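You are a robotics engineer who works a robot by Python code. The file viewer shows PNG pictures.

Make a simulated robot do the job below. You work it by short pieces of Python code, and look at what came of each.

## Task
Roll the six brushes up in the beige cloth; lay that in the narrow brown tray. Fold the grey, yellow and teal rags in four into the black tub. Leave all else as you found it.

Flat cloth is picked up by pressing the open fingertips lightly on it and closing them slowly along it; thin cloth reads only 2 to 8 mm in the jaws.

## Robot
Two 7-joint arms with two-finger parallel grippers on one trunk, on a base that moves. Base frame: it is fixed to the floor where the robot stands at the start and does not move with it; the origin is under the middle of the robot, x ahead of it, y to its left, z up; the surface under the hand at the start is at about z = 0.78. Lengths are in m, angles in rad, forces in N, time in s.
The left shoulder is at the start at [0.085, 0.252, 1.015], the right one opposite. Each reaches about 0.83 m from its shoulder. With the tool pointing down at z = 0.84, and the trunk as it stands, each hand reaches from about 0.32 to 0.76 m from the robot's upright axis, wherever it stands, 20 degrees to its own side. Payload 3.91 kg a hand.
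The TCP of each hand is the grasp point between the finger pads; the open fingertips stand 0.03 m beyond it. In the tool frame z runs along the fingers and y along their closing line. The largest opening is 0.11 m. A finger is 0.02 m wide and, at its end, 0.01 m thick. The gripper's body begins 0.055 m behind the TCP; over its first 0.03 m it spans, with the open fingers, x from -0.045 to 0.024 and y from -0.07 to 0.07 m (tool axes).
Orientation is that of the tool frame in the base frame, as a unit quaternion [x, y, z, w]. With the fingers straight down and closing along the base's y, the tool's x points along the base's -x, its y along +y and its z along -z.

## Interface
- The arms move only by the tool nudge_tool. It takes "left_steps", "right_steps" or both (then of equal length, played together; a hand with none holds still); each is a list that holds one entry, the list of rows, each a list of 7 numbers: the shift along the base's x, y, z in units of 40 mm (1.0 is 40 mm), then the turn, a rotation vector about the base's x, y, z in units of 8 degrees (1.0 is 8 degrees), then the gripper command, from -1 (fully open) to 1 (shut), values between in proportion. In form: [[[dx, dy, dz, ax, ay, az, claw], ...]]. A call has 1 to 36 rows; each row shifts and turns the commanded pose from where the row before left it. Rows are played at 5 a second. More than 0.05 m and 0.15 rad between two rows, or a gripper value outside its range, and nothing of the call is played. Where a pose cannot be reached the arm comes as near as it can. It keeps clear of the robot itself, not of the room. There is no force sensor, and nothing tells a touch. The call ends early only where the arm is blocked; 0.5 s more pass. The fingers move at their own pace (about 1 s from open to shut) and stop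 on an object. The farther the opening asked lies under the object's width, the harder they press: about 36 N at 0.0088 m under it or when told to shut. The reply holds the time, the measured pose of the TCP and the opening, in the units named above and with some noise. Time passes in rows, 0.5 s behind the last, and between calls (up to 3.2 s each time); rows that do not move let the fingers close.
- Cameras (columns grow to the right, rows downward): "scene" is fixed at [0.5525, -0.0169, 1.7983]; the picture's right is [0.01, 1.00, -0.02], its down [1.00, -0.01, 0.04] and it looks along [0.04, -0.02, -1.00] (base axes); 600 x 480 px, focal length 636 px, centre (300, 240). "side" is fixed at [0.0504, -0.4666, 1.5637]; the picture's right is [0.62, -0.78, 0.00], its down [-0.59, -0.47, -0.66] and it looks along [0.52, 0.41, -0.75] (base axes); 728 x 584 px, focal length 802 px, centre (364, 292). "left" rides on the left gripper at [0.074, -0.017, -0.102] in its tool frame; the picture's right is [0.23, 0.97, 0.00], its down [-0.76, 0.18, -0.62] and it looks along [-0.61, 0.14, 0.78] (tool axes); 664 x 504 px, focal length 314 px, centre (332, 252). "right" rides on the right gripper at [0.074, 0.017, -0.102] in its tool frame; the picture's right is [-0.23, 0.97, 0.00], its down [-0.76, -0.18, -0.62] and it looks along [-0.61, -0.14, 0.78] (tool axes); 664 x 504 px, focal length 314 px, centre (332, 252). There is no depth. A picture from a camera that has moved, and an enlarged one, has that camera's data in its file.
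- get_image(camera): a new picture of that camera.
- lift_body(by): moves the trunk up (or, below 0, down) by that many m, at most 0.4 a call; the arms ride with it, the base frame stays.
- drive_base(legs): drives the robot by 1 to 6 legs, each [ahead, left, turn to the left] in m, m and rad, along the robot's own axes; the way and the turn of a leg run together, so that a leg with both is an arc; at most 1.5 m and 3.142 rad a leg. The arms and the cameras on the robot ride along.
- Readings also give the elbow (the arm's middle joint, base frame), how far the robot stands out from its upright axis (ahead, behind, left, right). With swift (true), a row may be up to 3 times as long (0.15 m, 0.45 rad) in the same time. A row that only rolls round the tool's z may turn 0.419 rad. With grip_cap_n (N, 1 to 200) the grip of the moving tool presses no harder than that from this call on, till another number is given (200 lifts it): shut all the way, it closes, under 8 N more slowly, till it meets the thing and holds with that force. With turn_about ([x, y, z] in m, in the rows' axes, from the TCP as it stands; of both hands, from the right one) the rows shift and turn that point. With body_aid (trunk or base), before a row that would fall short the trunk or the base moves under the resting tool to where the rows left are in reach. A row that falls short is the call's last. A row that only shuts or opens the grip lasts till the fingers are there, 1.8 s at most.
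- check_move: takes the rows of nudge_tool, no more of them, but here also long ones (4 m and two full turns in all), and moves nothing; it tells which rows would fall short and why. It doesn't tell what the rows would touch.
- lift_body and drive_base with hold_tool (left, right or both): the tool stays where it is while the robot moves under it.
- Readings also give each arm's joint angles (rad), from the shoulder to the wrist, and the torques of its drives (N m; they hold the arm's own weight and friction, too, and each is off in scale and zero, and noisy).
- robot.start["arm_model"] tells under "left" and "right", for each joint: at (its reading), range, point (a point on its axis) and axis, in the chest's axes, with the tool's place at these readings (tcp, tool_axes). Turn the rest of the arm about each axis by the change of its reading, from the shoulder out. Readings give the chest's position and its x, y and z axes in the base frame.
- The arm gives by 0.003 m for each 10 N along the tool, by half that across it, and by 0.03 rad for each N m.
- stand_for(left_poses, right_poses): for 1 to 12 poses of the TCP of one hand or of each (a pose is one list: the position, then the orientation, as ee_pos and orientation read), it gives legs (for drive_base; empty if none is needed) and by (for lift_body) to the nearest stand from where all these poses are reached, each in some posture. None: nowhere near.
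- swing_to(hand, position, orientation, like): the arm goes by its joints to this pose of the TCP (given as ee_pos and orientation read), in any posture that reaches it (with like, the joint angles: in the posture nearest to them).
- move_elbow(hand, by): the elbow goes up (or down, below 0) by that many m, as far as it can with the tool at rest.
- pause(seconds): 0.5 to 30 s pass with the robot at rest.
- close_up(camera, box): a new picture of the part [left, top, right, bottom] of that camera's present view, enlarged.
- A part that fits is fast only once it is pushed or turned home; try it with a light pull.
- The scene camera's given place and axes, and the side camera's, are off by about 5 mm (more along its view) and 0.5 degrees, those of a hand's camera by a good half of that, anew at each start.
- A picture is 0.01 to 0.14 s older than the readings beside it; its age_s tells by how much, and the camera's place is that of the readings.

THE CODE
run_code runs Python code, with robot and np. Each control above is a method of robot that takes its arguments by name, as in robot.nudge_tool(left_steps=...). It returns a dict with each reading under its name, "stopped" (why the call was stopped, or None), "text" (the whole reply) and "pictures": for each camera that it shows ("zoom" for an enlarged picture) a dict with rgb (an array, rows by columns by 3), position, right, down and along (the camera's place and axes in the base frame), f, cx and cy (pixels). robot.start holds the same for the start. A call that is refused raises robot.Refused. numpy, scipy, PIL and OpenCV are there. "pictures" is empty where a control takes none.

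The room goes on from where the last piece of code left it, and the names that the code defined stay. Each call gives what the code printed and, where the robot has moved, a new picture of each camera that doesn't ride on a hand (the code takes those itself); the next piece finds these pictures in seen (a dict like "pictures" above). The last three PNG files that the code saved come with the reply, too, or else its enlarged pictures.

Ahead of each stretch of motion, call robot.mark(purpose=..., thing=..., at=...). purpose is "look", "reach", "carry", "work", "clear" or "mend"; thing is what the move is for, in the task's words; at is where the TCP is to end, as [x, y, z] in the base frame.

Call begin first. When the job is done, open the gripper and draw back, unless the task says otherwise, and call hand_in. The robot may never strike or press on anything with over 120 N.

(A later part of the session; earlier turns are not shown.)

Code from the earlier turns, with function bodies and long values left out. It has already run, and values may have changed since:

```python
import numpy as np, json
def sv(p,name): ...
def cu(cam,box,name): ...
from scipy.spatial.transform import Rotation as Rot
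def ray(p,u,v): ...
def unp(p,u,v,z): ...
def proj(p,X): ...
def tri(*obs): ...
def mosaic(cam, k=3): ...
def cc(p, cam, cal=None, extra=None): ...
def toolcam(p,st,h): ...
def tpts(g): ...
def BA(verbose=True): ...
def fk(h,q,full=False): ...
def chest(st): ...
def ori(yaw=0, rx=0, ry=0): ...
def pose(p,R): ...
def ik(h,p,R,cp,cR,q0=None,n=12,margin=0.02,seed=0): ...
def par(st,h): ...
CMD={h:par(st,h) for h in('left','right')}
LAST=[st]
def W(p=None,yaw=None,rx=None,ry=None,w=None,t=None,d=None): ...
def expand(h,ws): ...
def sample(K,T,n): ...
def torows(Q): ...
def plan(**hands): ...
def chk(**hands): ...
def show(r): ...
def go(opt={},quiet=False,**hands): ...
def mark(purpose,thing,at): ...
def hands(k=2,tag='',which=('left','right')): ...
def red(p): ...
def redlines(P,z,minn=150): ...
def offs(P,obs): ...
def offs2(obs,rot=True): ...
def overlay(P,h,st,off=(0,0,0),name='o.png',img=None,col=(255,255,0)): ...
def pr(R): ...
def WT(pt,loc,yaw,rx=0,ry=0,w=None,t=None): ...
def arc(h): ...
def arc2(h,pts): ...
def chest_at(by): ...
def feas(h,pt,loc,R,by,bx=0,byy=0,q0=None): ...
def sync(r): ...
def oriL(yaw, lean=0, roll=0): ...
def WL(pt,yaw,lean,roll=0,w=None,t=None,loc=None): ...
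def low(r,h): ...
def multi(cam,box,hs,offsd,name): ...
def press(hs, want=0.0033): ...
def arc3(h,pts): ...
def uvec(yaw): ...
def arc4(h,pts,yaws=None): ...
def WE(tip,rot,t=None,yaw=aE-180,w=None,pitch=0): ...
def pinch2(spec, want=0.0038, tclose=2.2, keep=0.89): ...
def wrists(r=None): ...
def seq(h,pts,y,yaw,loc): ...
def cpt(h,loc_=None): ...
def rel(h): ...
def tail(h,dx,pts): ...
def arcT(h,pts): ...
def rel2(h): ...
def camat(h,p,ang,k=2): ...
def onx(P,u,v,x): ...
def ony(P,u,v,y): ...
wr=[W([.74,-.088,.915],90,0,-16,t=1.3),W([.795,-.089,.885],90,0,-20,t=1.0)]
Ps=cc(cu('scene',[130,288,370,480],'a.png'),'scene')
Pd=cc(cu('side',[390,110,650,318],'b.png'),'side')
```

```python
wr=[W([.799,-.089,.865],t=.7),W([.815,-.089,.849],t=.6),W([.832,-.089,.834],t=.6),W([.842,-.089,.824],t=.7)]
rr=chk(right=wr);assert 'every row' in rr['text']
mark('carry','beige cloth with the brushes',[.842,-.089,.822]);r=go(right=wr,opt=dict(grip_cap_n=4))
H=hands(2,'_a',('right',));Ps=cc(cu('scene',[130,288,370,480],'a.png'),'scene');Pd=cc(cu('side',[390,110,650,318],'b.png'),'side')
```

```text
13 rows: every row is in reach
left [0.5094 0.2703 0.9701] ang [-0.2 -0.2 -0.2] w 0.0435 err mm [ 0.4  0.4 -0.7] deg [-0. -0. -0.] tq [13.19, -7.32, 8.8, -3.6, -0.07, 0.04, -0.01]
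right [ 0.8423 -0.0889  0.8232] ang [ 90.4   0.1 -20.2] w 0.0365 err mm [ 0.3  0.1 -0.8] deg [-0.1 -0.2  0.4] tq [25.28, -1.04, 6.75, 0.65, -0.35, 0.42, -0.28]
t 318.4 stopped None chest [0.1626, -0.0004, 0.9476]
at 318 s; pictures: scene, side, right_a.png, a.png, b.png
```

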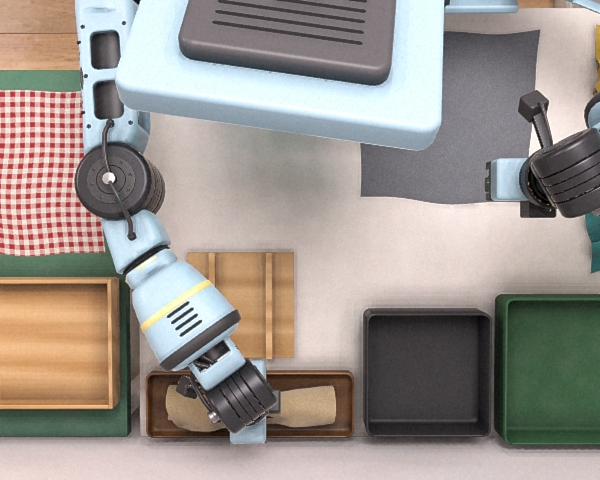

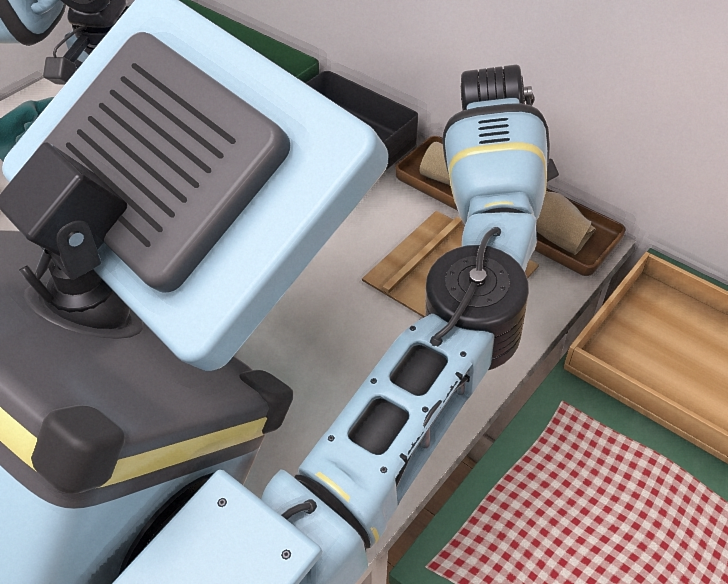

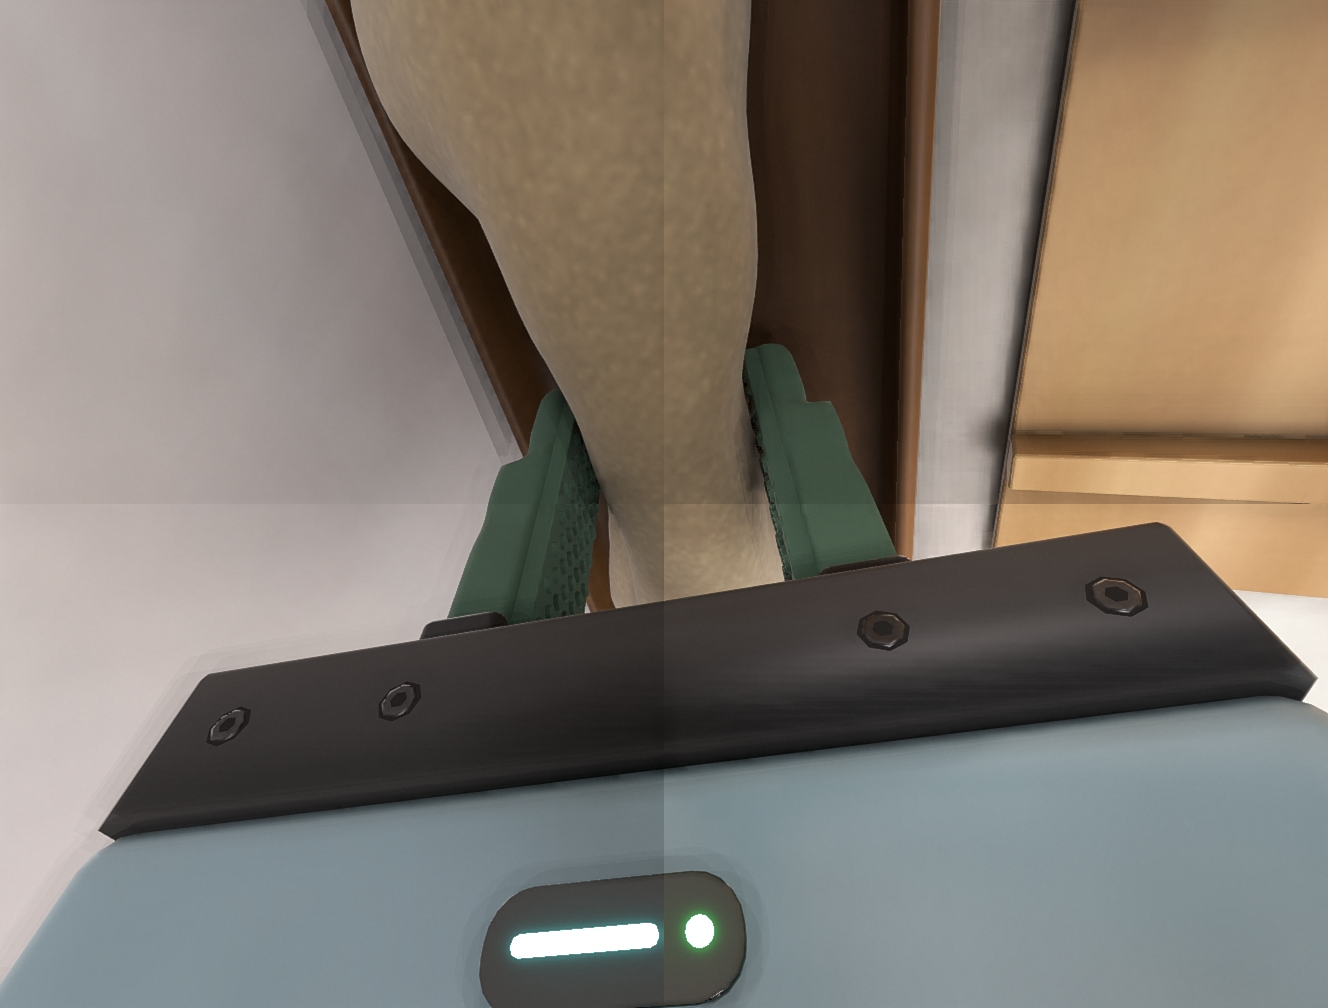

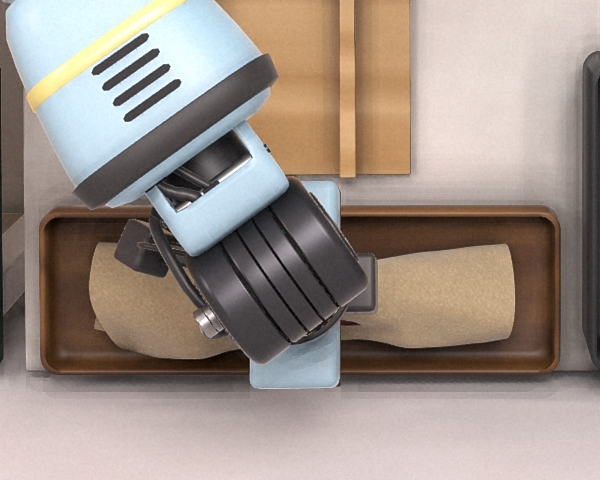

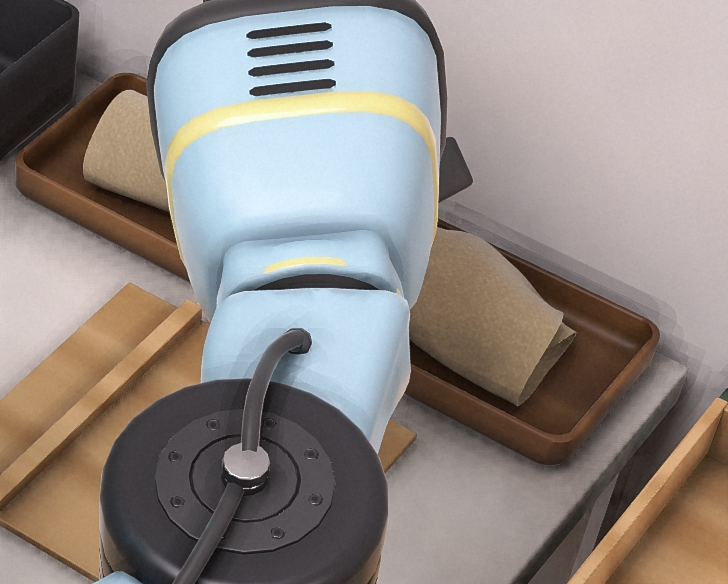

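```python
r=go(right=[W([.8425,-.089,.8205],t=.5)],opt=dict(grip_cap_n=4))
mark('clear','beige cloth with the brushes',[.815,-.089,.90])
CMD['right'][6]=.036
r=go(right=[W(d=[-.001,0,.0015],w=.055,t=1.4)])
H=hands(1,'_a',('right',));Ps=cc(cu('scene',[130,288,370,480],'a.png'),'scene');Pd=cc(cu('side',[390,110,650,318],'b.png'),'side')
```

```text
left [0.5093 0.2702 0.9702] ang [-0.2 -0.2 -0.2] w 0.0435 err mm [ 0.3  0.3 -0.6] deg [-0. -0. -0.] tq [13.2, -7.34, 8.73, -3.71, -0.05, 0.06, 0.01]
right [ 0.8425 -0.089   0.8199] ang [ 90.3   0.1 -20.2] w 0.0365 err mm [ 0.   0.  -0.6] deg [-0.1 -0.2  0.3] tq [24.86, -1.17, 5.8, 0.05, -0.4, 0.38, -0.26]
t 319.3 stopped None chest [0.1626, -0.0005, 0.9476]
left [0.5093 0.2702 0.9702] ang [-0.2 -0.2 -0.2] w 0.0435 err mm [ 0.3  0.3 -0.6] deg [-0. -0. -0.] tq [13.25, -7.4, 8.49, -3.81, -0.03, 0.02, -0.02]
right [ 0.8419 -0.0887  0.8213] ang [ 90.2   0.1 -19.8] w 0.054 err mm [ 0.4  0.3 -0.7] deg [0.  0.2 0.3] tq [24.08, -1.14, 5.43, 0.37, -0.32, 0.37, -0.33]
t 321.8 stopped None chest [0.1626, -0.0005, 0.9476]
at 322 s; pictures: scene, side, right_a.png, a.png, b.png
```

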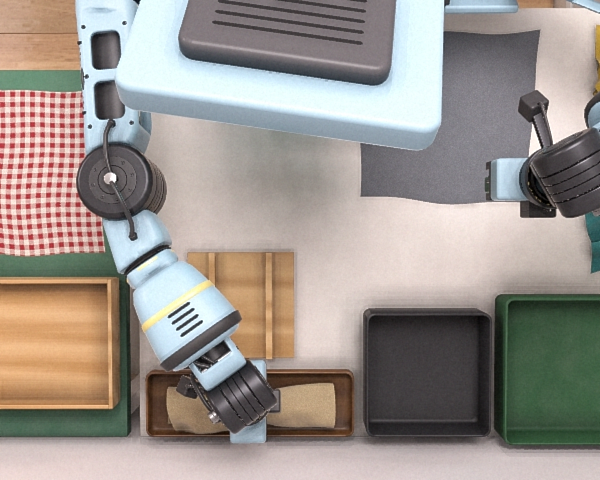

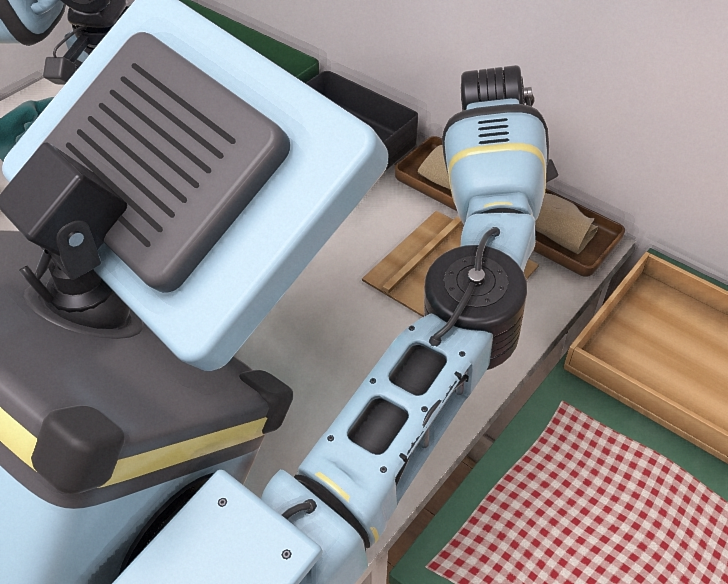

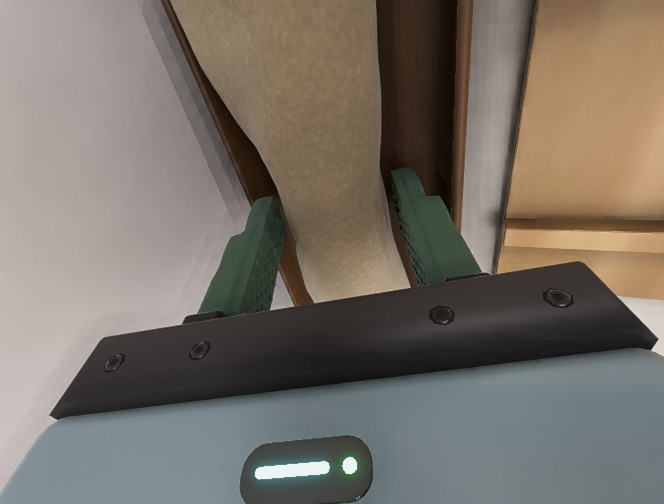

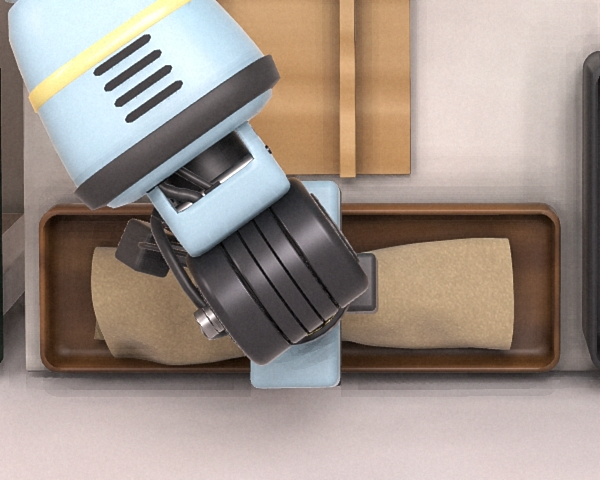

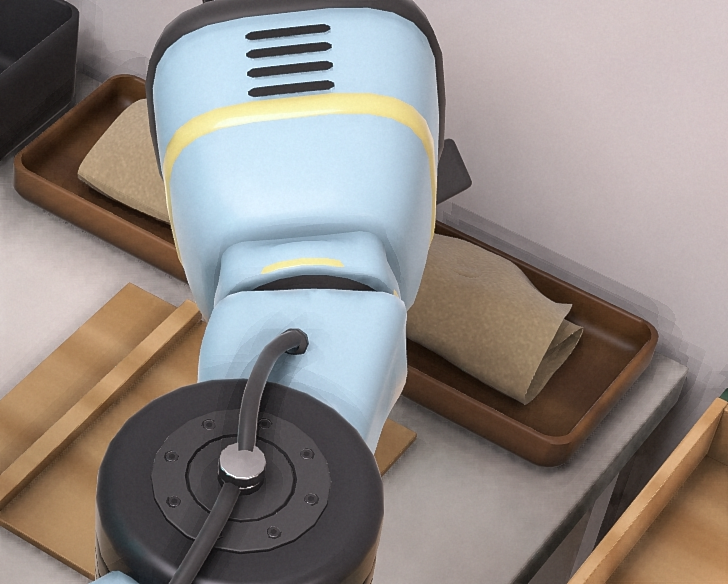

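```python
wr=[W(d=np.array([-.342,0,.94])*.05,t=.9),W([.74,-.085,.93],75,0,-14,w=.044,t=1.0)]
rr=chk(right=wr);assert 'every row' in rr['text'];r=go(right=wr,opt=dict(grip_cap_n=200))
H=hands(2,'_a',('right',));Ps=cc(cu('scene',[135,310,365,480],'a.png'),'scene');Pd=cc(cu('side',[390,110,650,318],'b.png'),'side')
cp0=np.array(r['chest position'])-[r['robot x, y, heading'][0],r['robot x, y, heading'][1],0];cR0=np.array(r['chest axes']).T;print(cp0,cR0)
def fz(h,p,R,base,cp=None,cR=None):
    cp=(cp0 if cp is None else cp)+[base[0],base[1],0];cR=cR0 if cR is None else cR
    e,q=ik(h,np.array(p),R,cp,cR,q0=LAST[0][h+'_joint angles'],n=3)
    pos,Rt,P,A=fk(h,q,True);Pw=cp+P@cR.T
    return f'{e:.3f} q{q.round(2)} elbow{Pw[3].round(2)}'
for h in('left','right'):
    for x in(.275,.522):
        for y,z,rx in[(.23,.81,0),(.24,.96,0),(.11,.82,35)]:
            print(h,x,y,z,fz(h,[x,y,z],ori(-3,rx,0),(-.08,.18)))
```

```text
10 rows: every row is in reach
left [0.5092 0.2702 0.9703] ang [-0.2 -0.2 -0.2] w 0.0435 err mm [ 0.2  0.3 -0.5] deg [-0. -0. -0.] tq [13.34, -7.86, 8.73, -3.72, -0.1, 0.09, 0.01]
right [ 0.7402 -0.0842  0.9296] ang [ 75.2  -0.1 -14.2] w 0.0443 err mm [ 0.2  0.8 -0.4] deg [-0.2 -0.2  0.2] tq [22.35, 0.15, 8.14, 0.2, -0.3, 0.21, -0.29]
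t 324.6 stopped None chest [0.1625, -0.0007, 0.9467]
[ 0.0866 -0.0029  0.9467] [[ 0.7737  0.0023  0.6336]
 [-0.0017  1.     -0.0015]
 [-0.6336  0.      0.7737]]
left 0.275 0.23 0.81 0.000 q[ 2.76  0.38 -1.8   2.26  1.93 -1.26  1.72] elbow[0.31 0.53 1.08]
left 0.275 0.24 0.96 0.000 q[ 2.95  0.46 -1.55  2.06  2.27 -1.56  1.56] elbow[0.26 0.55 1.13]
left 0.275 0.11 0.82 0.000 q[ 2.78 -0.34 -1.84  1.55  2.2  -1.78  1.65] elbow[0.29 0.29 1.08]
left 0.522 0.23 0.81 0.000 q[ 2.55  0.24 -1.83  1.33  1.89 -1.47  0.98] elbow[0.34 0.48 1.02]
left 0.522 0.24 0.96 0.000 q[ 2.75  0.19 -1.73  1.11  2.03 -1.73  0.87] elbow[0.32 0.46 1.09]
left 0.522 0.11 0.82 0.031 q[ 2.44 -0.38 -1.79  0.67  1.55 -1.99  0.89] elbow[0.32 0.28 0.98]
right 0.275 0.23 0.81 0.000 q[ 2.48  0.07 -1.55  1.98  1.79 -1.52  1.95] elbow[ 0.35 -0.07  1.01]
right 0.275 0.24 0.96 0.000 q[ 2.77  0.05 -1.38  1.74  2.11 -1.68  1.82] elbow[ 0.31 -0.06  1.1 ]
right 0.275 0.11 0.82 0.000 q[ 2.28  0.85 -1.42  2.47  1.67 -1.05  1.69] elbow[ 0.26 -0.31  0.94]
right 0.522 0.23 0.81 0.000 q[ 2.39 -0.06 -1.57  1.01  1.68 -1.64  1.12] elbow[ 0.35 -0.02  0.98]
right 0.522 0.24 0.96 0.000 q[ 2.64 -0.24 -1.48  0.59  1.79 -1.87  0.94] elbow[0.31 0.03 1.05]
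right 0.522 0.11 0.82 0.000 q[ 2.2   0.56 -1.37  1.51  1.88 -1.25  0.97] elbow[ 0.32 -0.23  0.92]
at 325 s; pictures: scene, side, right_a.png, a.png, b.png
```

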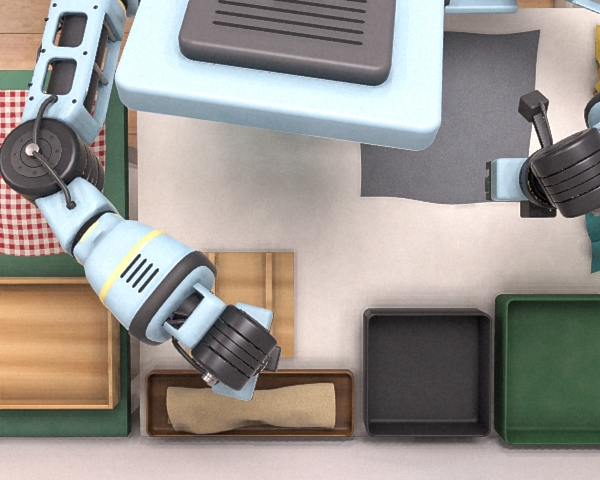

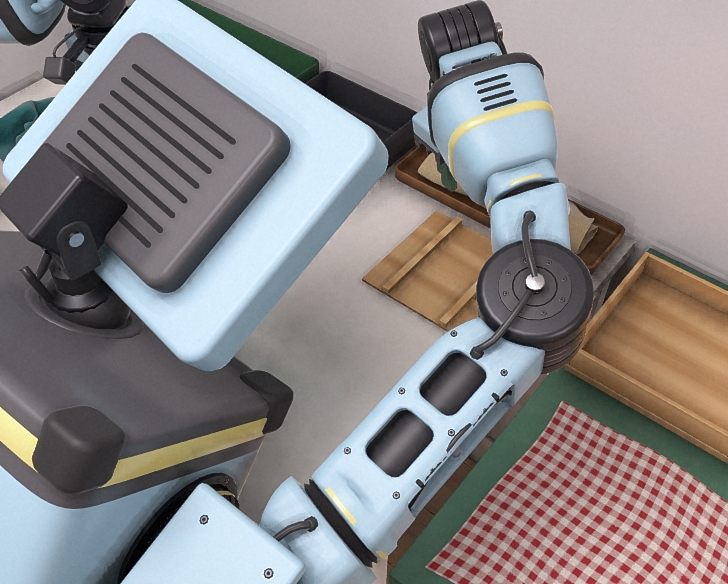

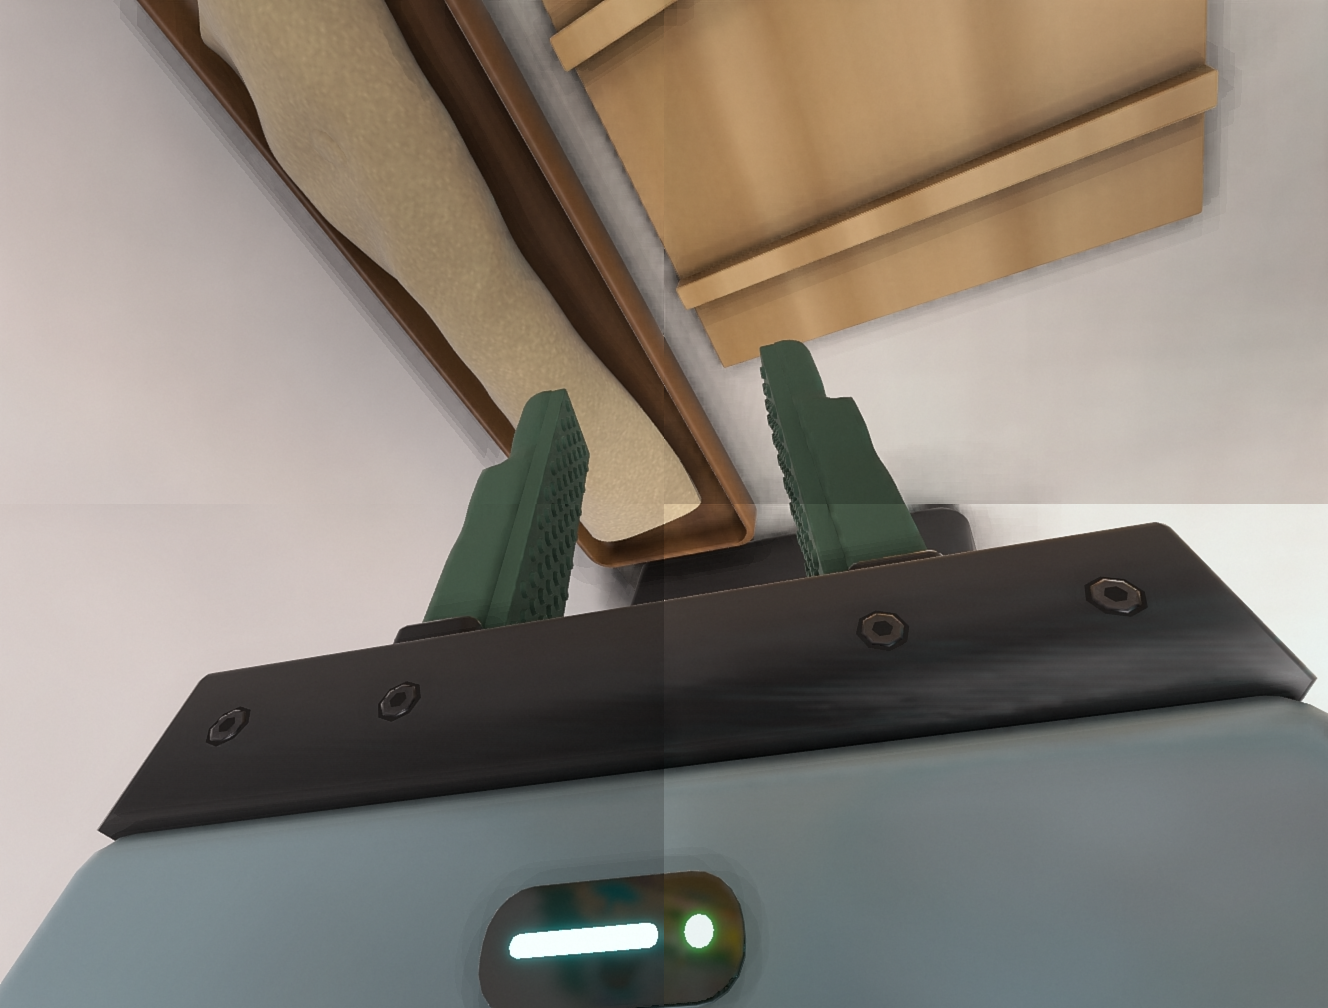

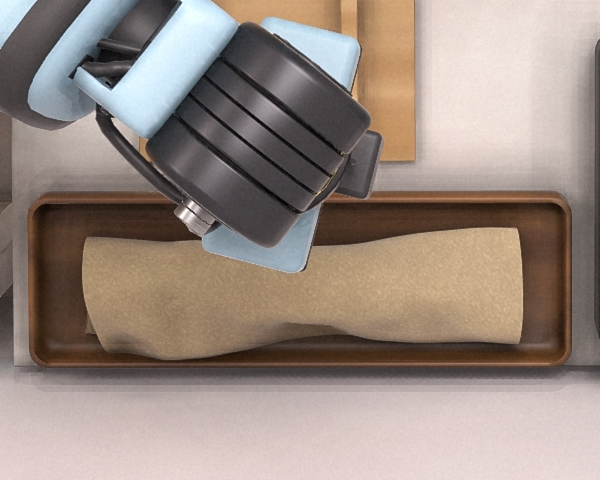

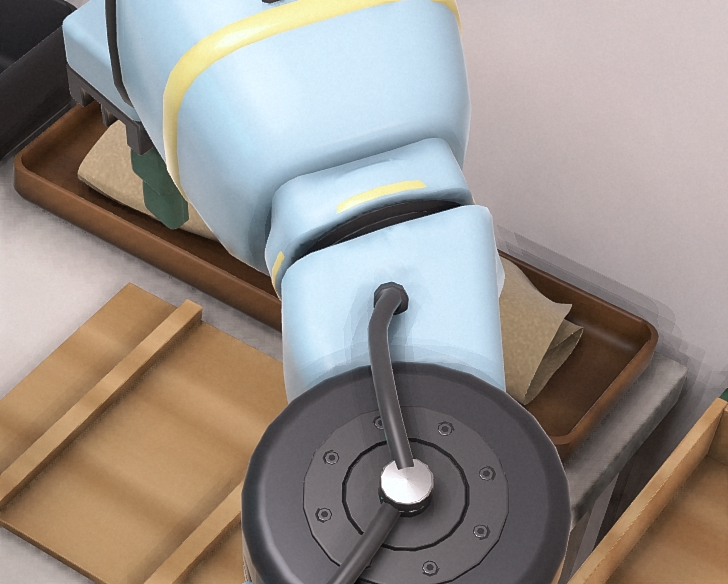

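```python
def fb(h,p,R,base,by):
    cp,cR=chest_at(by);return fz(h,p,R,base,cp,cR)
print(chest_at(-.08)[0],cp0)
for by in(-.08,-.03,.02,.06):
    print('by',by)
    for h,sg in(('left',1),('right',-1)):
        yw=-90*sg
        for x,z,ry in[(.85,.965,-25),(.85,.965,-35),(.80,.89,-25),(.76,.83,-15)]:
            print('  ',h,x,z,ry,fb(h,[x,.18+sg*.058,z],ori(yw,0,ry),(.08,.18),by))
Ps2=cc(cu('scene',[340,270,540,470],'a.png'),'scene')
```

```text
[0.0828 0.     0.951 ] [ 0.0866 -0.0029  0.9467]
by -0.08
   left 0.85 0.965 -25 0.011 q[ 2.59 -0.1  -1.58  0.41  1.52 -1.46 -1.05] elbow[0.49 0.37 1.04]
   left 0.85 0.965 -35 0.000 q[ 2.61  0.01 -1.65  0.69  1.46 -1.31 -0.87] elbow[0.49 0.41 1.05]
   left 0.8 0.89 -25 0.000 q[ 2.55  0.15 -1.68  1.02  1.51 -1.37 -0.69] elbow[0.5  0.45 1.03]
   left 0.76 0.83 -15 0.000 q[ 2.48  0.19 -1.7   1.14  1.59 -1.42 -0.63] elbow[0.5  0.47 1.  ]
   right 0.85 0.965 -25 0.011 q[ 2.55 -0.07 -1.39  0.49  1.32 -1.51 -1.02] elbow[ 0.49 -0.02  1.03]
   right 0.85 0.965 -35 0.000 q[ 2.57  0.01 -1.55  0.69  1.36 -1.35 -0.88] elbow[ 0.5  -0.05  1.04]
   right 0.8 0.89 -25 0.000 q[ 2.5   0.15 -1.58  1.02  1.41 -1.43 -0.69] elbow[ 0.5  -0.09  1.01]
   right 0.76 0.83 -15 0.000 q[ 2.42  0.2  -1.59  1.14  1.49 -1.49 -0.63] elbow[ 0.51 -0.11  0.99]
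by -0.03
   left 0.85 0.965 -25 0.006 q[ 2.46 -0.16 -1.59  0.29  1.51 -1.39 -1.11] elbow[0.48 0.35 1.07]
   left 0.85 0.965 -35 0.000 q[ 2.49  0.04 -1.7   0.75  1.44 -1.23 -0.82] elbow[0.49 0.41 1.07]
   left 0.8 0.89 -25 0.000 q[ 2.43  0.15 -1.74  1.02  1.49 -1.29 -0.67] elbow[0.5  0.45 1.05]
   left 0.76 0.83 -15 0.000 q[ 2.36  0.18 -1.76  1.11  1.56 -1.34 -0.63] elbow[0.5  0.46 1.03]
   right 0.85 0.965 -25 0.006 q[ 2.46 -0.27 -1.55  0.08  1.48 -1.39 -1.22] elbow[0.47 0.04 1.06]
   right 0.85 0.965 -35 0.000 q[ 2.45  0.04 -1.58  0.75  1.33 -1.28 -0.83] elbow[ 0.49 -0.05  1.06]
   right 0.8 0.89 -25 0.000 q[ 2.38  0.15 -1.62  1.02  1.38 -1.35 -0.68] elbow[ 0.5  -0.09  1.04]
   right 0.76 0.83 -15 0.000 q[ 2.3   0.19 -1.63  1.11  1.46 -1.41 -0.63] elbow[ 0.5  -0.1   1.01]
by 0.02
   left 0.85 0.965 -25 0.004 q[ 2.33 -0.25 -1.62  0.12  1.52 -1.31 -1.19] elbow[0.47 0.32 1.09]
   left 0.85 0.965 -35 0.000 q[ 2.37  0.04 -1.75  0.76  1.43 -1.15 -0.78] elbow[0.49 0.42 1.1 ]
   left 0.8 0.89 -25 0.000 q[ 2.31  0.13 -1.79  0.99  1.47 -1.21 -0.66] elbow[0.49 0.45 1.08]
   left 0.76 0.83 -15 0.000 q[ 2.24  0.15 -1.81  1.06  1.55 -1.25 -0.64] elbow[0.49 0.45 1.06]
   right 0.85 0.965 -25 0.004 q[ 2.32 -0.25 -1.57  0.12  1.47 -1.32 -1.19] elbow[0.47 0.04 1.09]
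   right 0.85 0.965 -35 0.000 q[ 2.33  0.04 -1.63  0.76  1.31 -1.2  -0.79] elbow[ 0.49 -0.06  1.09]
   right 0.8 0.89 -25 0.000 q[ 2.25  0.14 -1.67  0.99  1.36 -1.27 -0.67] elbow[ 0.49 -0.09  1.06]
   right 0.76 0.83 -15 0.000 q[ 2.17  0.16 -1.68  1.06  1.43 -1.33 -0.65] elbow[ 0.49 -0.1   1.04]
by 0.06
   left 0.85 0.965 -25 0.006 q[ 2.23 -0.17 -1.67  0.29  1.52 -1.25 -1.09] elbow[0.48 0.35 1.11]
   left 0.85 0.965 -35 0.000 q[ 2.27  0.02 -1.79  0.73  1.42 -1.09 -0.77] elbow[0.49 0.41 1.12]
   left 0.8 0.89 -25 0.000 q[ 2.21  0.11 -1.83  0.95  1.46 -1.14 -0.66] elbow[0.49 0.44 1.1 ]
   left 0.76 0.83 -15 0.000 q[ 2.14  0.12 -1.85  0.99  1.54 -1.19 -0.66] elbow[0.49 0.44 1.07]
   right 0.85 0.965 -25 0.006 q[ 2.21 -0.26 -1.44  0.09  1.32 -1.26 -1.2 ] elbow[0.47 0.04 1.11]
   right 0.85 0.965 -35 0.000 q[ 2.23  0.03 -1.67  0.73  1.3  -1.14 -0.79] elbow[ 0.49 -0.05  1.11]
   right 0.8 0.89 -25 0.000 q[ 2.15  0.12 -1.7   0.95  1.34 -1.21 -0.67] elbow[ 0.49 -0.08  1.08]
   right 0.76 0.83 -15 0.000 q[ 2.07  0.14 -1.71  0.99  1.41 -1.26 -0.67] elbow[ 0.49 -0.09  1.06]
at 325 s; pictures: a.png
```

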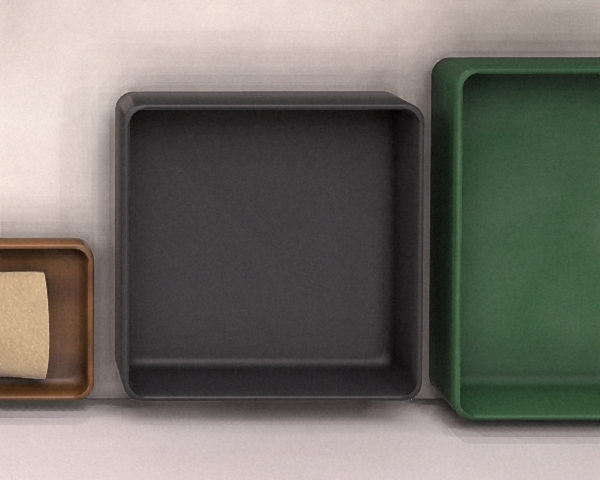

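```python
for u,v,z in[(130,250,.84),(419,250,.84),(275,110,.84),(275,396,.84),(275,104,.84),(391,250,.782),(275,361,.782)]:print((u,v),unp(Ps2,u,v,z).round(4))
mark('reach','grey rag',[.522,.22,.81])
r=robot.drive_base(legs=[[-.156,.178,0]]);sync(r);print(r['stopped'],r['robot x, y, heading'])
r=robot.lift_body(by=.14,hold_tool='both');sync(r);show(r)
H=hands(2,'_a',('left',));Ps=cc(cu('scene',[330,0,600,216],'a.png'),'scene')
```

```text
(130, 250) [0.7916 0.0893 0.84  ]
(419, 250) [0.7939 0.272  0.84  ]
(275, 110) [0.7038 0.1816 0.84  ]
(275, 396) [0.8861 0.1804 0.84  ]
(275, 104) [0.7    0.1816 0.84  ]
(391, 250) [0.8082 0.2704 0.782 ]
(275, 361) [0.8824 0.1922 0.782 ]
stopped in leg 1: the robot was blocked (the scanner: something stands in an arm's way); the commanded pose is now the measured one [-0.0474, 0.1444, 0.0]
left [0.3822 0.4145 0.9692] ang [-0.1 -0.2 -0.2] w 0.0435 err mm [0. 0. 0.] deg [-0.  0. -0.] tq [13.7, -6.68, 8.71, -3.41, -0.07, 0.04, 0.05]
right [0.6133 0.0595 0.9293] ang [ 75.3  -0.1 -14.2] w 0.0443 err mm [0. 0. 0.] deg [-0. -0. -0.] tq [22.21, -0.73, 7.93, 0.36, -0.37, 0.24, -0.18]
t 332.3 stopped the arm was blocked; the commanded pose is now the measured one chest [0.0263, 0.1436, 0.9801]
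at 332 s; pictures: scene, side, left_a.png, a.png
```

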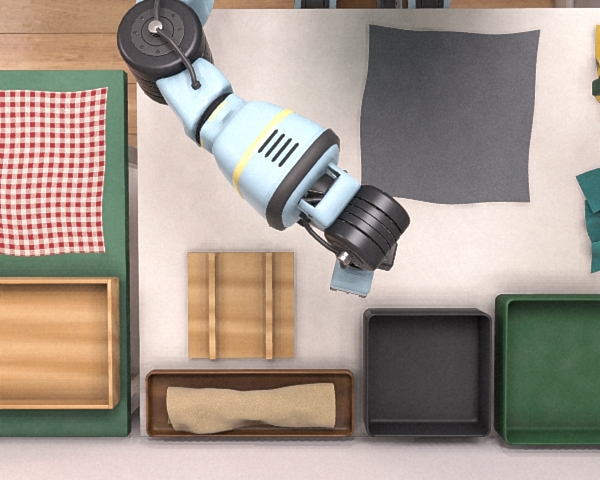

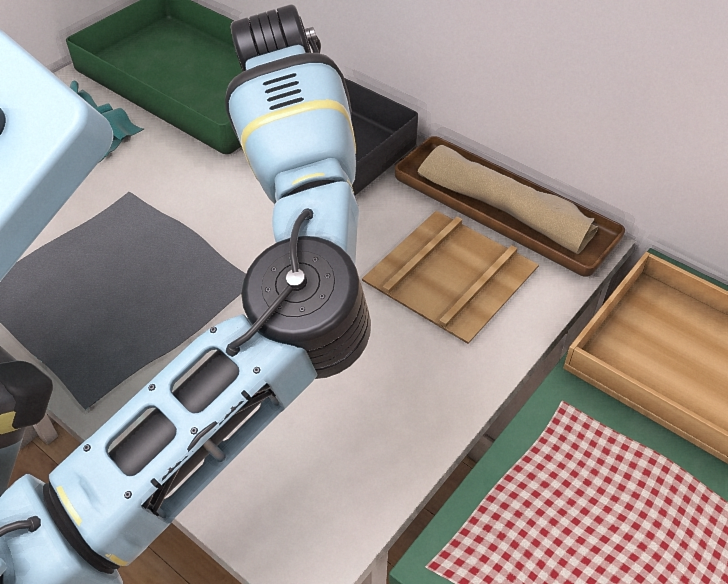

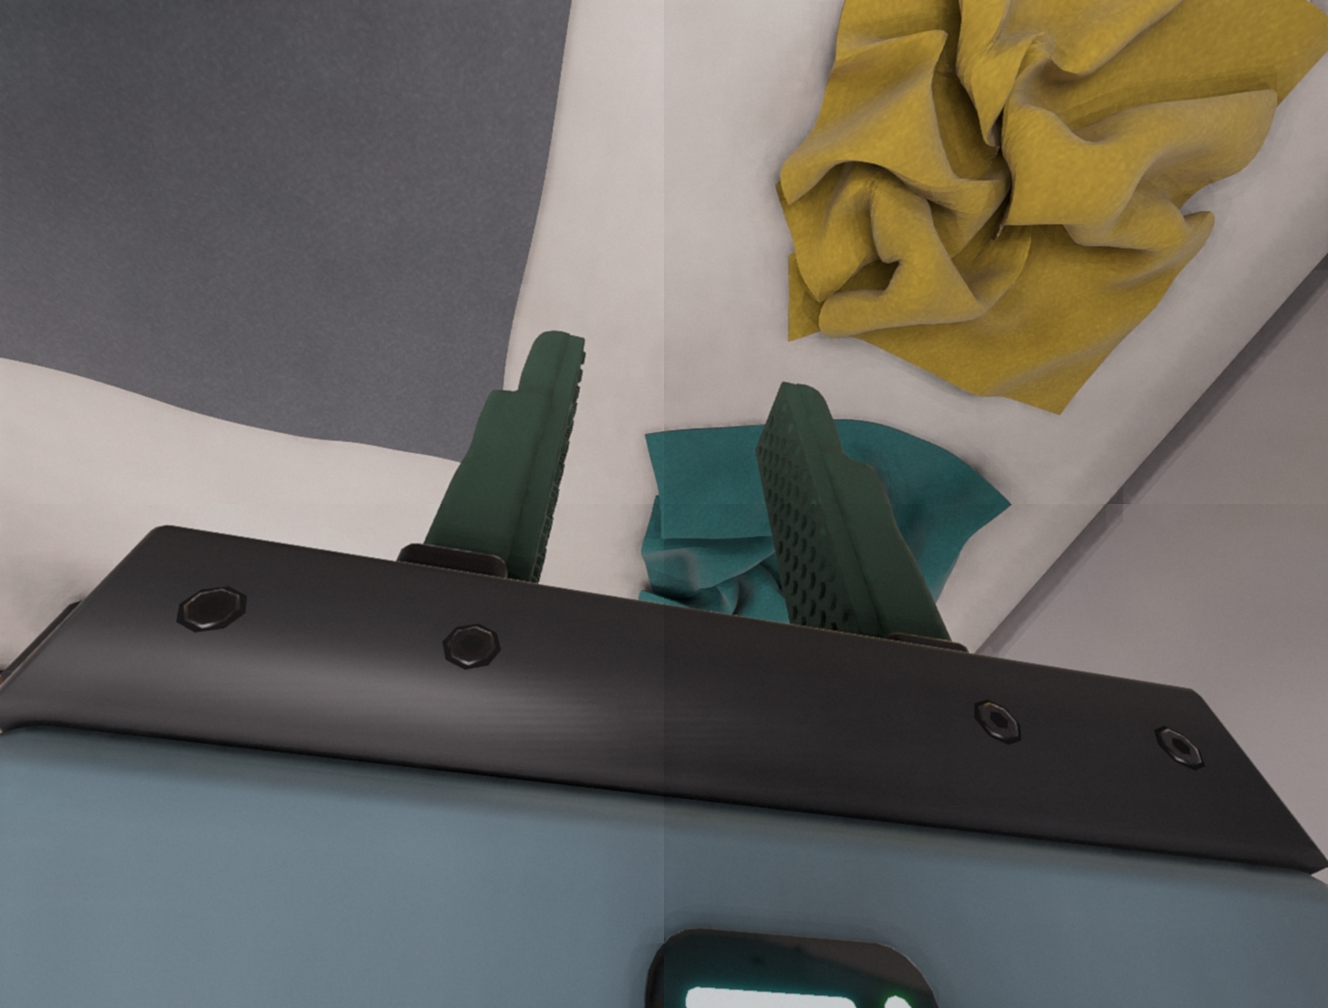

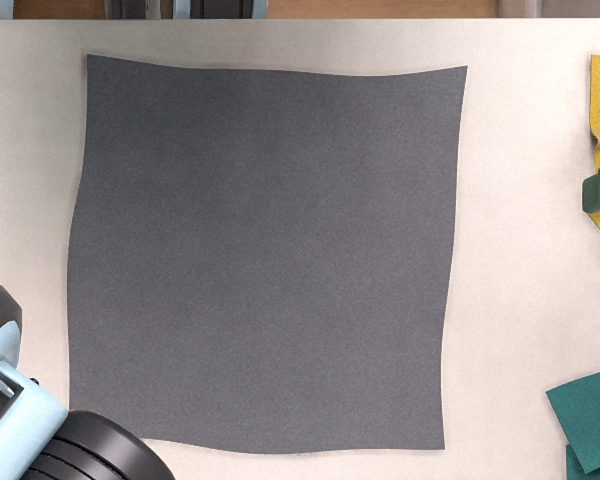

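```python
print(LAST[0]['text'])
YEL1=cc(H['left'],'left');sv(H['left'],'yel1.png')
for u,v in[(1325,255),(1130,480),(975,650)]:print(unp(YEL1,u,v,.7845).round(4))
cp=np.array(r['chest position']);cR=np.array(r['chest axes']).T
pos,Rt,P,A=fk('left',np.array(r['left_joint angles']),True);print((cp+P@cR.T).round(3))
```

```text
clock: 332.3
left_ee_pos: [0.3822, 0.4145, 0.9692]
left_orientation: [0.001, 1.0, -0.002, 0.002]
left_grip_width: 0.0435
left_joint angles: [2.873, 1.004, -1.737, 2.028, 2.051, -1.758, 1.042]
left_joint torques: [13.7, -6.68, 8.71, -3.41, -0.07, 0.04, 0.05]
left_elbow: [0.209, 0.6601, 1.087]
right_ee_pos: [0.6133, 0.0595, 0.9293]
right_orientation: [-0.606, 0.786, -0.076, 0.097]
right_grip_width: 0.0443
right_joint angles: [2.477, 0.248, -1.538, 1.147, 1.56, -1.606, -0.417]
right_joint torques: [22.21, -0.73, 7.93, 0.36, -0.37, 0.24, -0.18]
right_elbow: [0.3611, -0.1609, 1.0511]
trunk travel left (down, up): [-0.228, 0.287]
robot x, y, heading: [-0.0475, 0.1444, 0.0]
stands out: [0.71, 0.32, 0.59, 0.37]
chest position: [0.0263, 0.1436, 0.9801]
chest axes: [[0.7939, -0.0011, -0.608], [0.0016, 1.0, 0.0002], [0.608, -0.0011, 0.7939]]
stopped: the arm was blocked; the commanded pose is now the measured one
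[0.3328 0.6965 0.7845]
[0.4585 0.6971 0.7845]
[0.6142 0.6924 0.7845]
[[0.042 0.326 0.968]
 [0.043 0.396 0.968]
 [0.085 0.48  1.   ]
 [0.208 0.66  1.087]
 [0.278 0.592 1.119]
 [0.382 0.415 1.159]
 [0.382 0.415 1.104]]
at 332 s; pictures: yel1.png
```

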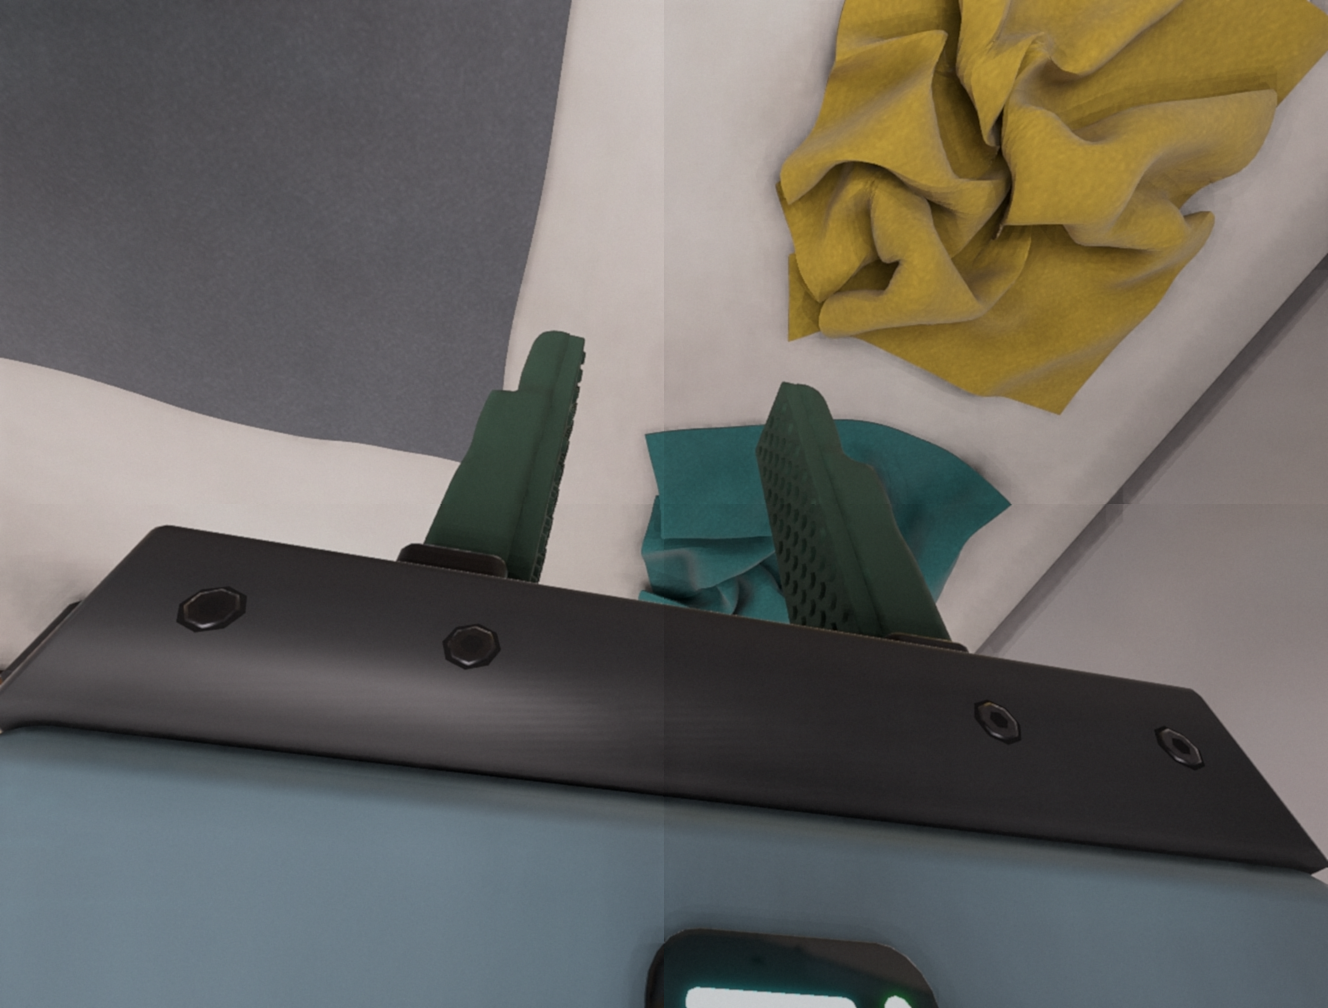

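```python
ZC={'left':.785,'right':.7775}
G={k:unp(Ps,*uv,.781) for k,uv in dict(NR=(87,54),NL=(468,66),FL=(445,449),Nm=(277,70),Fm=(257,453),Rm=(68,245),Lm=(452,257)).items()}
for k in G:print(k,G[k].round(4))
def TW(h,xy,hh,R,w=None,t=None,yaw0=0):
    # fingertip centre at xy, hh above the cloth-contact level
    k=pr(R);k['yaw']+=360*np.round((yaw0-k['yaw'])/360)
    return W(np.array([xy[0],xy[1],ZC[h]+hh])-R.apply([0,0,.03]),**k,w=w,t=t)
def tilt(yaw,axis,deg):
    return Rot.from_rotvec(np.radians(deg)*np.array([axis[0],axis[1],0]))*ori(yaw,0,0)
def foldA(N,F,inset=.006,half=.113,roll=35):
    e=(F-N)[:2];e/=np.linalg.norm(e);yaw=np.degrees(np.arctan2(e[1],e[0]));u=np.array([-e[1],e[0]])
    P={'left':N[:2]+e*inset,'right':F[:2]-e*inset};out={}
    for h,sg in(('left',1),('right',-1)):
        p=P[h];q=p+e*sg*.001;R0=ori(yaw,0,0)
        out[h]=dict(pre=[TW(h,p,.035,R0,w=.044)],down=[TW(h,p,.008,R0,t=.5),TW(h,p,-.0025,R0,t=.6)],
          lift=[TW(h,q,.02,R0,t=.5),TW(h,q,half+.014,R0,t=1.5)],
          lay=[TW(h,q-u*dy,hh,tilt(yaw,e,roll*f),t=t) for dy,hh,f,t in[(.022,half,.15,.6),(.052,half-.03,.4,.5),(.082,half-.06,.65,.5),(.105,.032,.88,.5),(half+.008,.018,1,.5)]])
    return out,e,u,yaw
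FA,e,u,yaw=foldA(G['Nm'],G['Fm']);print(yaw)
al={h:sum((FA[h][k] for k in('pre','down','lift','lay')),[]) for h in FA}
rr=chk(**al)
rr=chk(**{h:FA[h]['pre']+FA[h]['down'] for h in FA})
```

```text
NR [0.2485 0.1008 0.781 ]
NL [0.2606 0.3718 0.781 ]
FL [0.5327 0.3552 0.781 ]
Nm [0.2616 0.2359 0.781 ]
Fm [0.5338 0.2202 0.781 ]
Rm [0.3834 0.0859 0.781 ]
Lm [0.3956 0.3603 0.781 ]
-3.304552262485076
43 rows: left hand would fall short: row 21, 22, 23, 24, 25, 26, 27, 28, 29, 30, 31, 34, 35, 36 (row 21: the arm would meet the robot's body; short by 0.009 m and 0.0 rad; the last pose is in reach with the trunk moved by 0.1 m; with body_aid the robot looks for a place from which the rows are in reach)
20 rows: every row is in reach
at 332 s; pictures: scene, side
```

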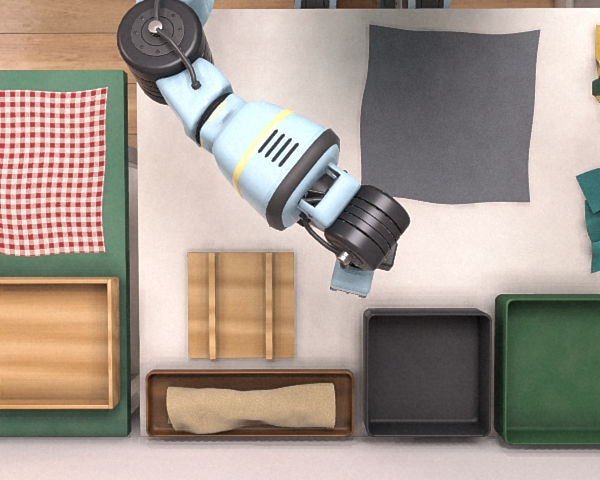

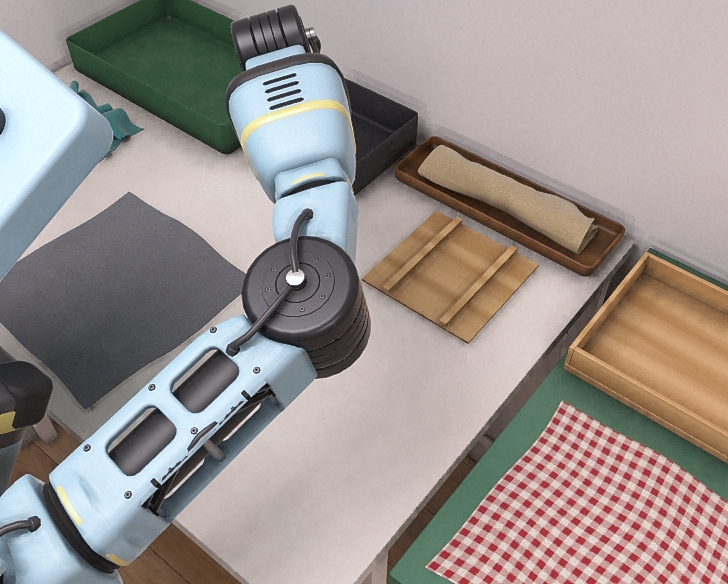

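```python
def elb(h='left',**hs):
    Q,Rw=plan(**hs);r=LAST[0];cp=np.array(r['chest position']);cR=np.array(r['chest axes']).T;q=np.array(r[h+'_joint angles']);out=[]
    for k in Q[h]:
        e_,q=ik(h,k[:3],ori(*k[3:6]),cp,cR,q0=q,n=1)
        P=cp+fk(h,q,True)[2]@cR.T;out.append(np.r_[P[3],P[5]])
    out=np.array(out);print(h,'elbow y max',out[:,1].max().round(3),'end',out[-1,:3].round(3),'z min',out[:,2].min().round(3),'wrist y max',out[:,4].max().round(3));return out
wl=[W([.36,.32,.93],t=.9),dict(FA['left']['pre'][0],t=1.6)]
wr=[W([.585,.11,.915],50,0,-9,t=.9),dict(FA['right']['pre'][0],t=1.6)]
o=elb(left=wl,right=wr);print(o[:,:3].round(3));rr=chk(left=wl,right=wr)
```

```text
left elbow y max 0.66 end [0.31  0.532 1.115] z min 1.087 wrist y max 0.415
[[0.208 0.66  1.087]
 [0.212 0.657 1.089]
 [0.221 0.649 1.093]
 [0.234 0.636 1.099]
 [0.248 0.622 1.104]
 [0.257 0.611 1.107]
 [0.264 0.603 1.108]
 [0.272 0.594 1.11 ]
 [0.279 0.584 1.111]
 [0.287 0.572 1.112]
 [0.294 0.561 1.113]
 [0.301 0.549 1.114]
 [0.306 0.539 1.115]
 [0.309 0.533 1.115]
 [0.31  0.532 1.115]]
14 rows: every row is in reach
at 332 s; pictures: scene, side
```

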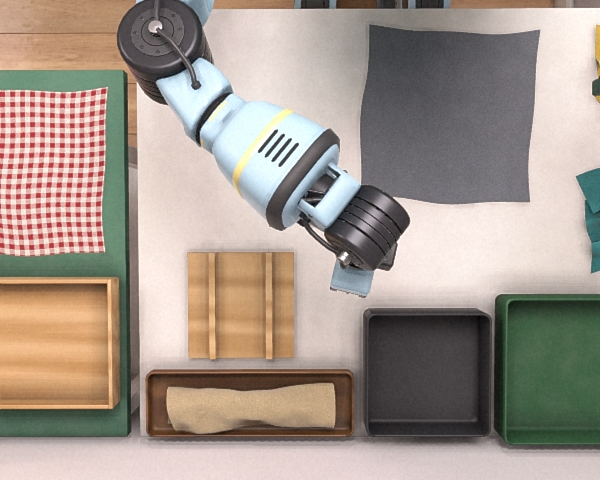

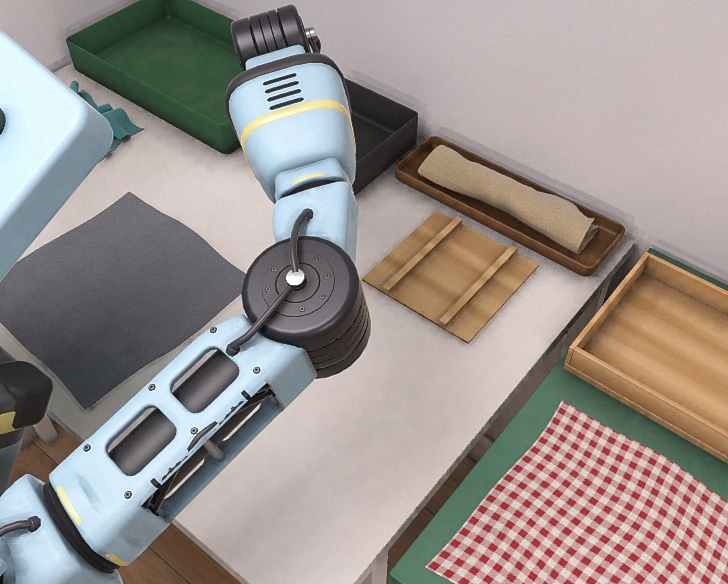

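```python
mark('reach','grey rag',FA['right']['down'][-1]['p']);r=go(left=wl,right=wr);print(r['left_elbow'],r['stands out'])
assert r['left_elbow'][1]<.6
r=robot.lift_body(by=.11,hold_tool='both');sync(r);show(r);print(r['left_elbow'],r['trunk travel left (down, up)'])
al={h:sum((FA[h][k] for k in('down','lift','lay')),[]) for h in FA}
rr=chk(**al)
H=hands(1,'_a')
for h in H:
    st=dict(r);st[h+'_ee_pos']=FA[h]['down'][-1]['p']+[0,0,.0025];overlay(cc(H[h],h),h,st,name=h+'_a.png')
```

```text
left [0.2675 0.2355 0.8505] ang [-3.1  0.2 -0.1] w 0.0435 err mm [-0.1 -0.1  0.5] deg [ 0.2 -0.1  0.2] tq [13.63, -2.18, 8.38, -2.25, -0.1, 0.11, 0.0]
right [0.5277 0.2214 0.8424] ang [-3.3 -0.1  0. ] w 0.0443 err mm [-0.1  0.8 -0.1] deg [-0.1  0.  -0. ] tq [21.1, 1.17, 7.42, 0.01, -0.17, 0.11, -0.31]
t 335.3 stopped None chest [0.0263, 0.1439, 0.9818]
[0.3292, 0.5361, 1.0688] [0.63, 0.32, 0.46, 0.31]
left [0.2675 0.2356 0.8489] ang [-3.4  0.2  0.1] w 0.0435 err mm [0. 0. 0.] deg [ 0.  0. -0.] tq [15.74, -2.25, 8.75, -0.17, 0.01, -0.05, -0.05]
right [0.5281 0.2207 0.8407] ang [-3.1 -0.2  0. ] w 0.0443 err mm [0. 0. 0.] deg [-0. -0.  0.] tq [22.82, -1.54, 7.34, 0.77, -0.05, -0.01, -0.15]
t 337.5 stopped None chest [0.0065, 0.1438, 1.0818]
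[0.3279, 0.527, 1.1189] [-0.338, 0.177]
29 rows: every row is in reach
at 337 s; pictures: scene, side, left_a.png, right_a.png
```

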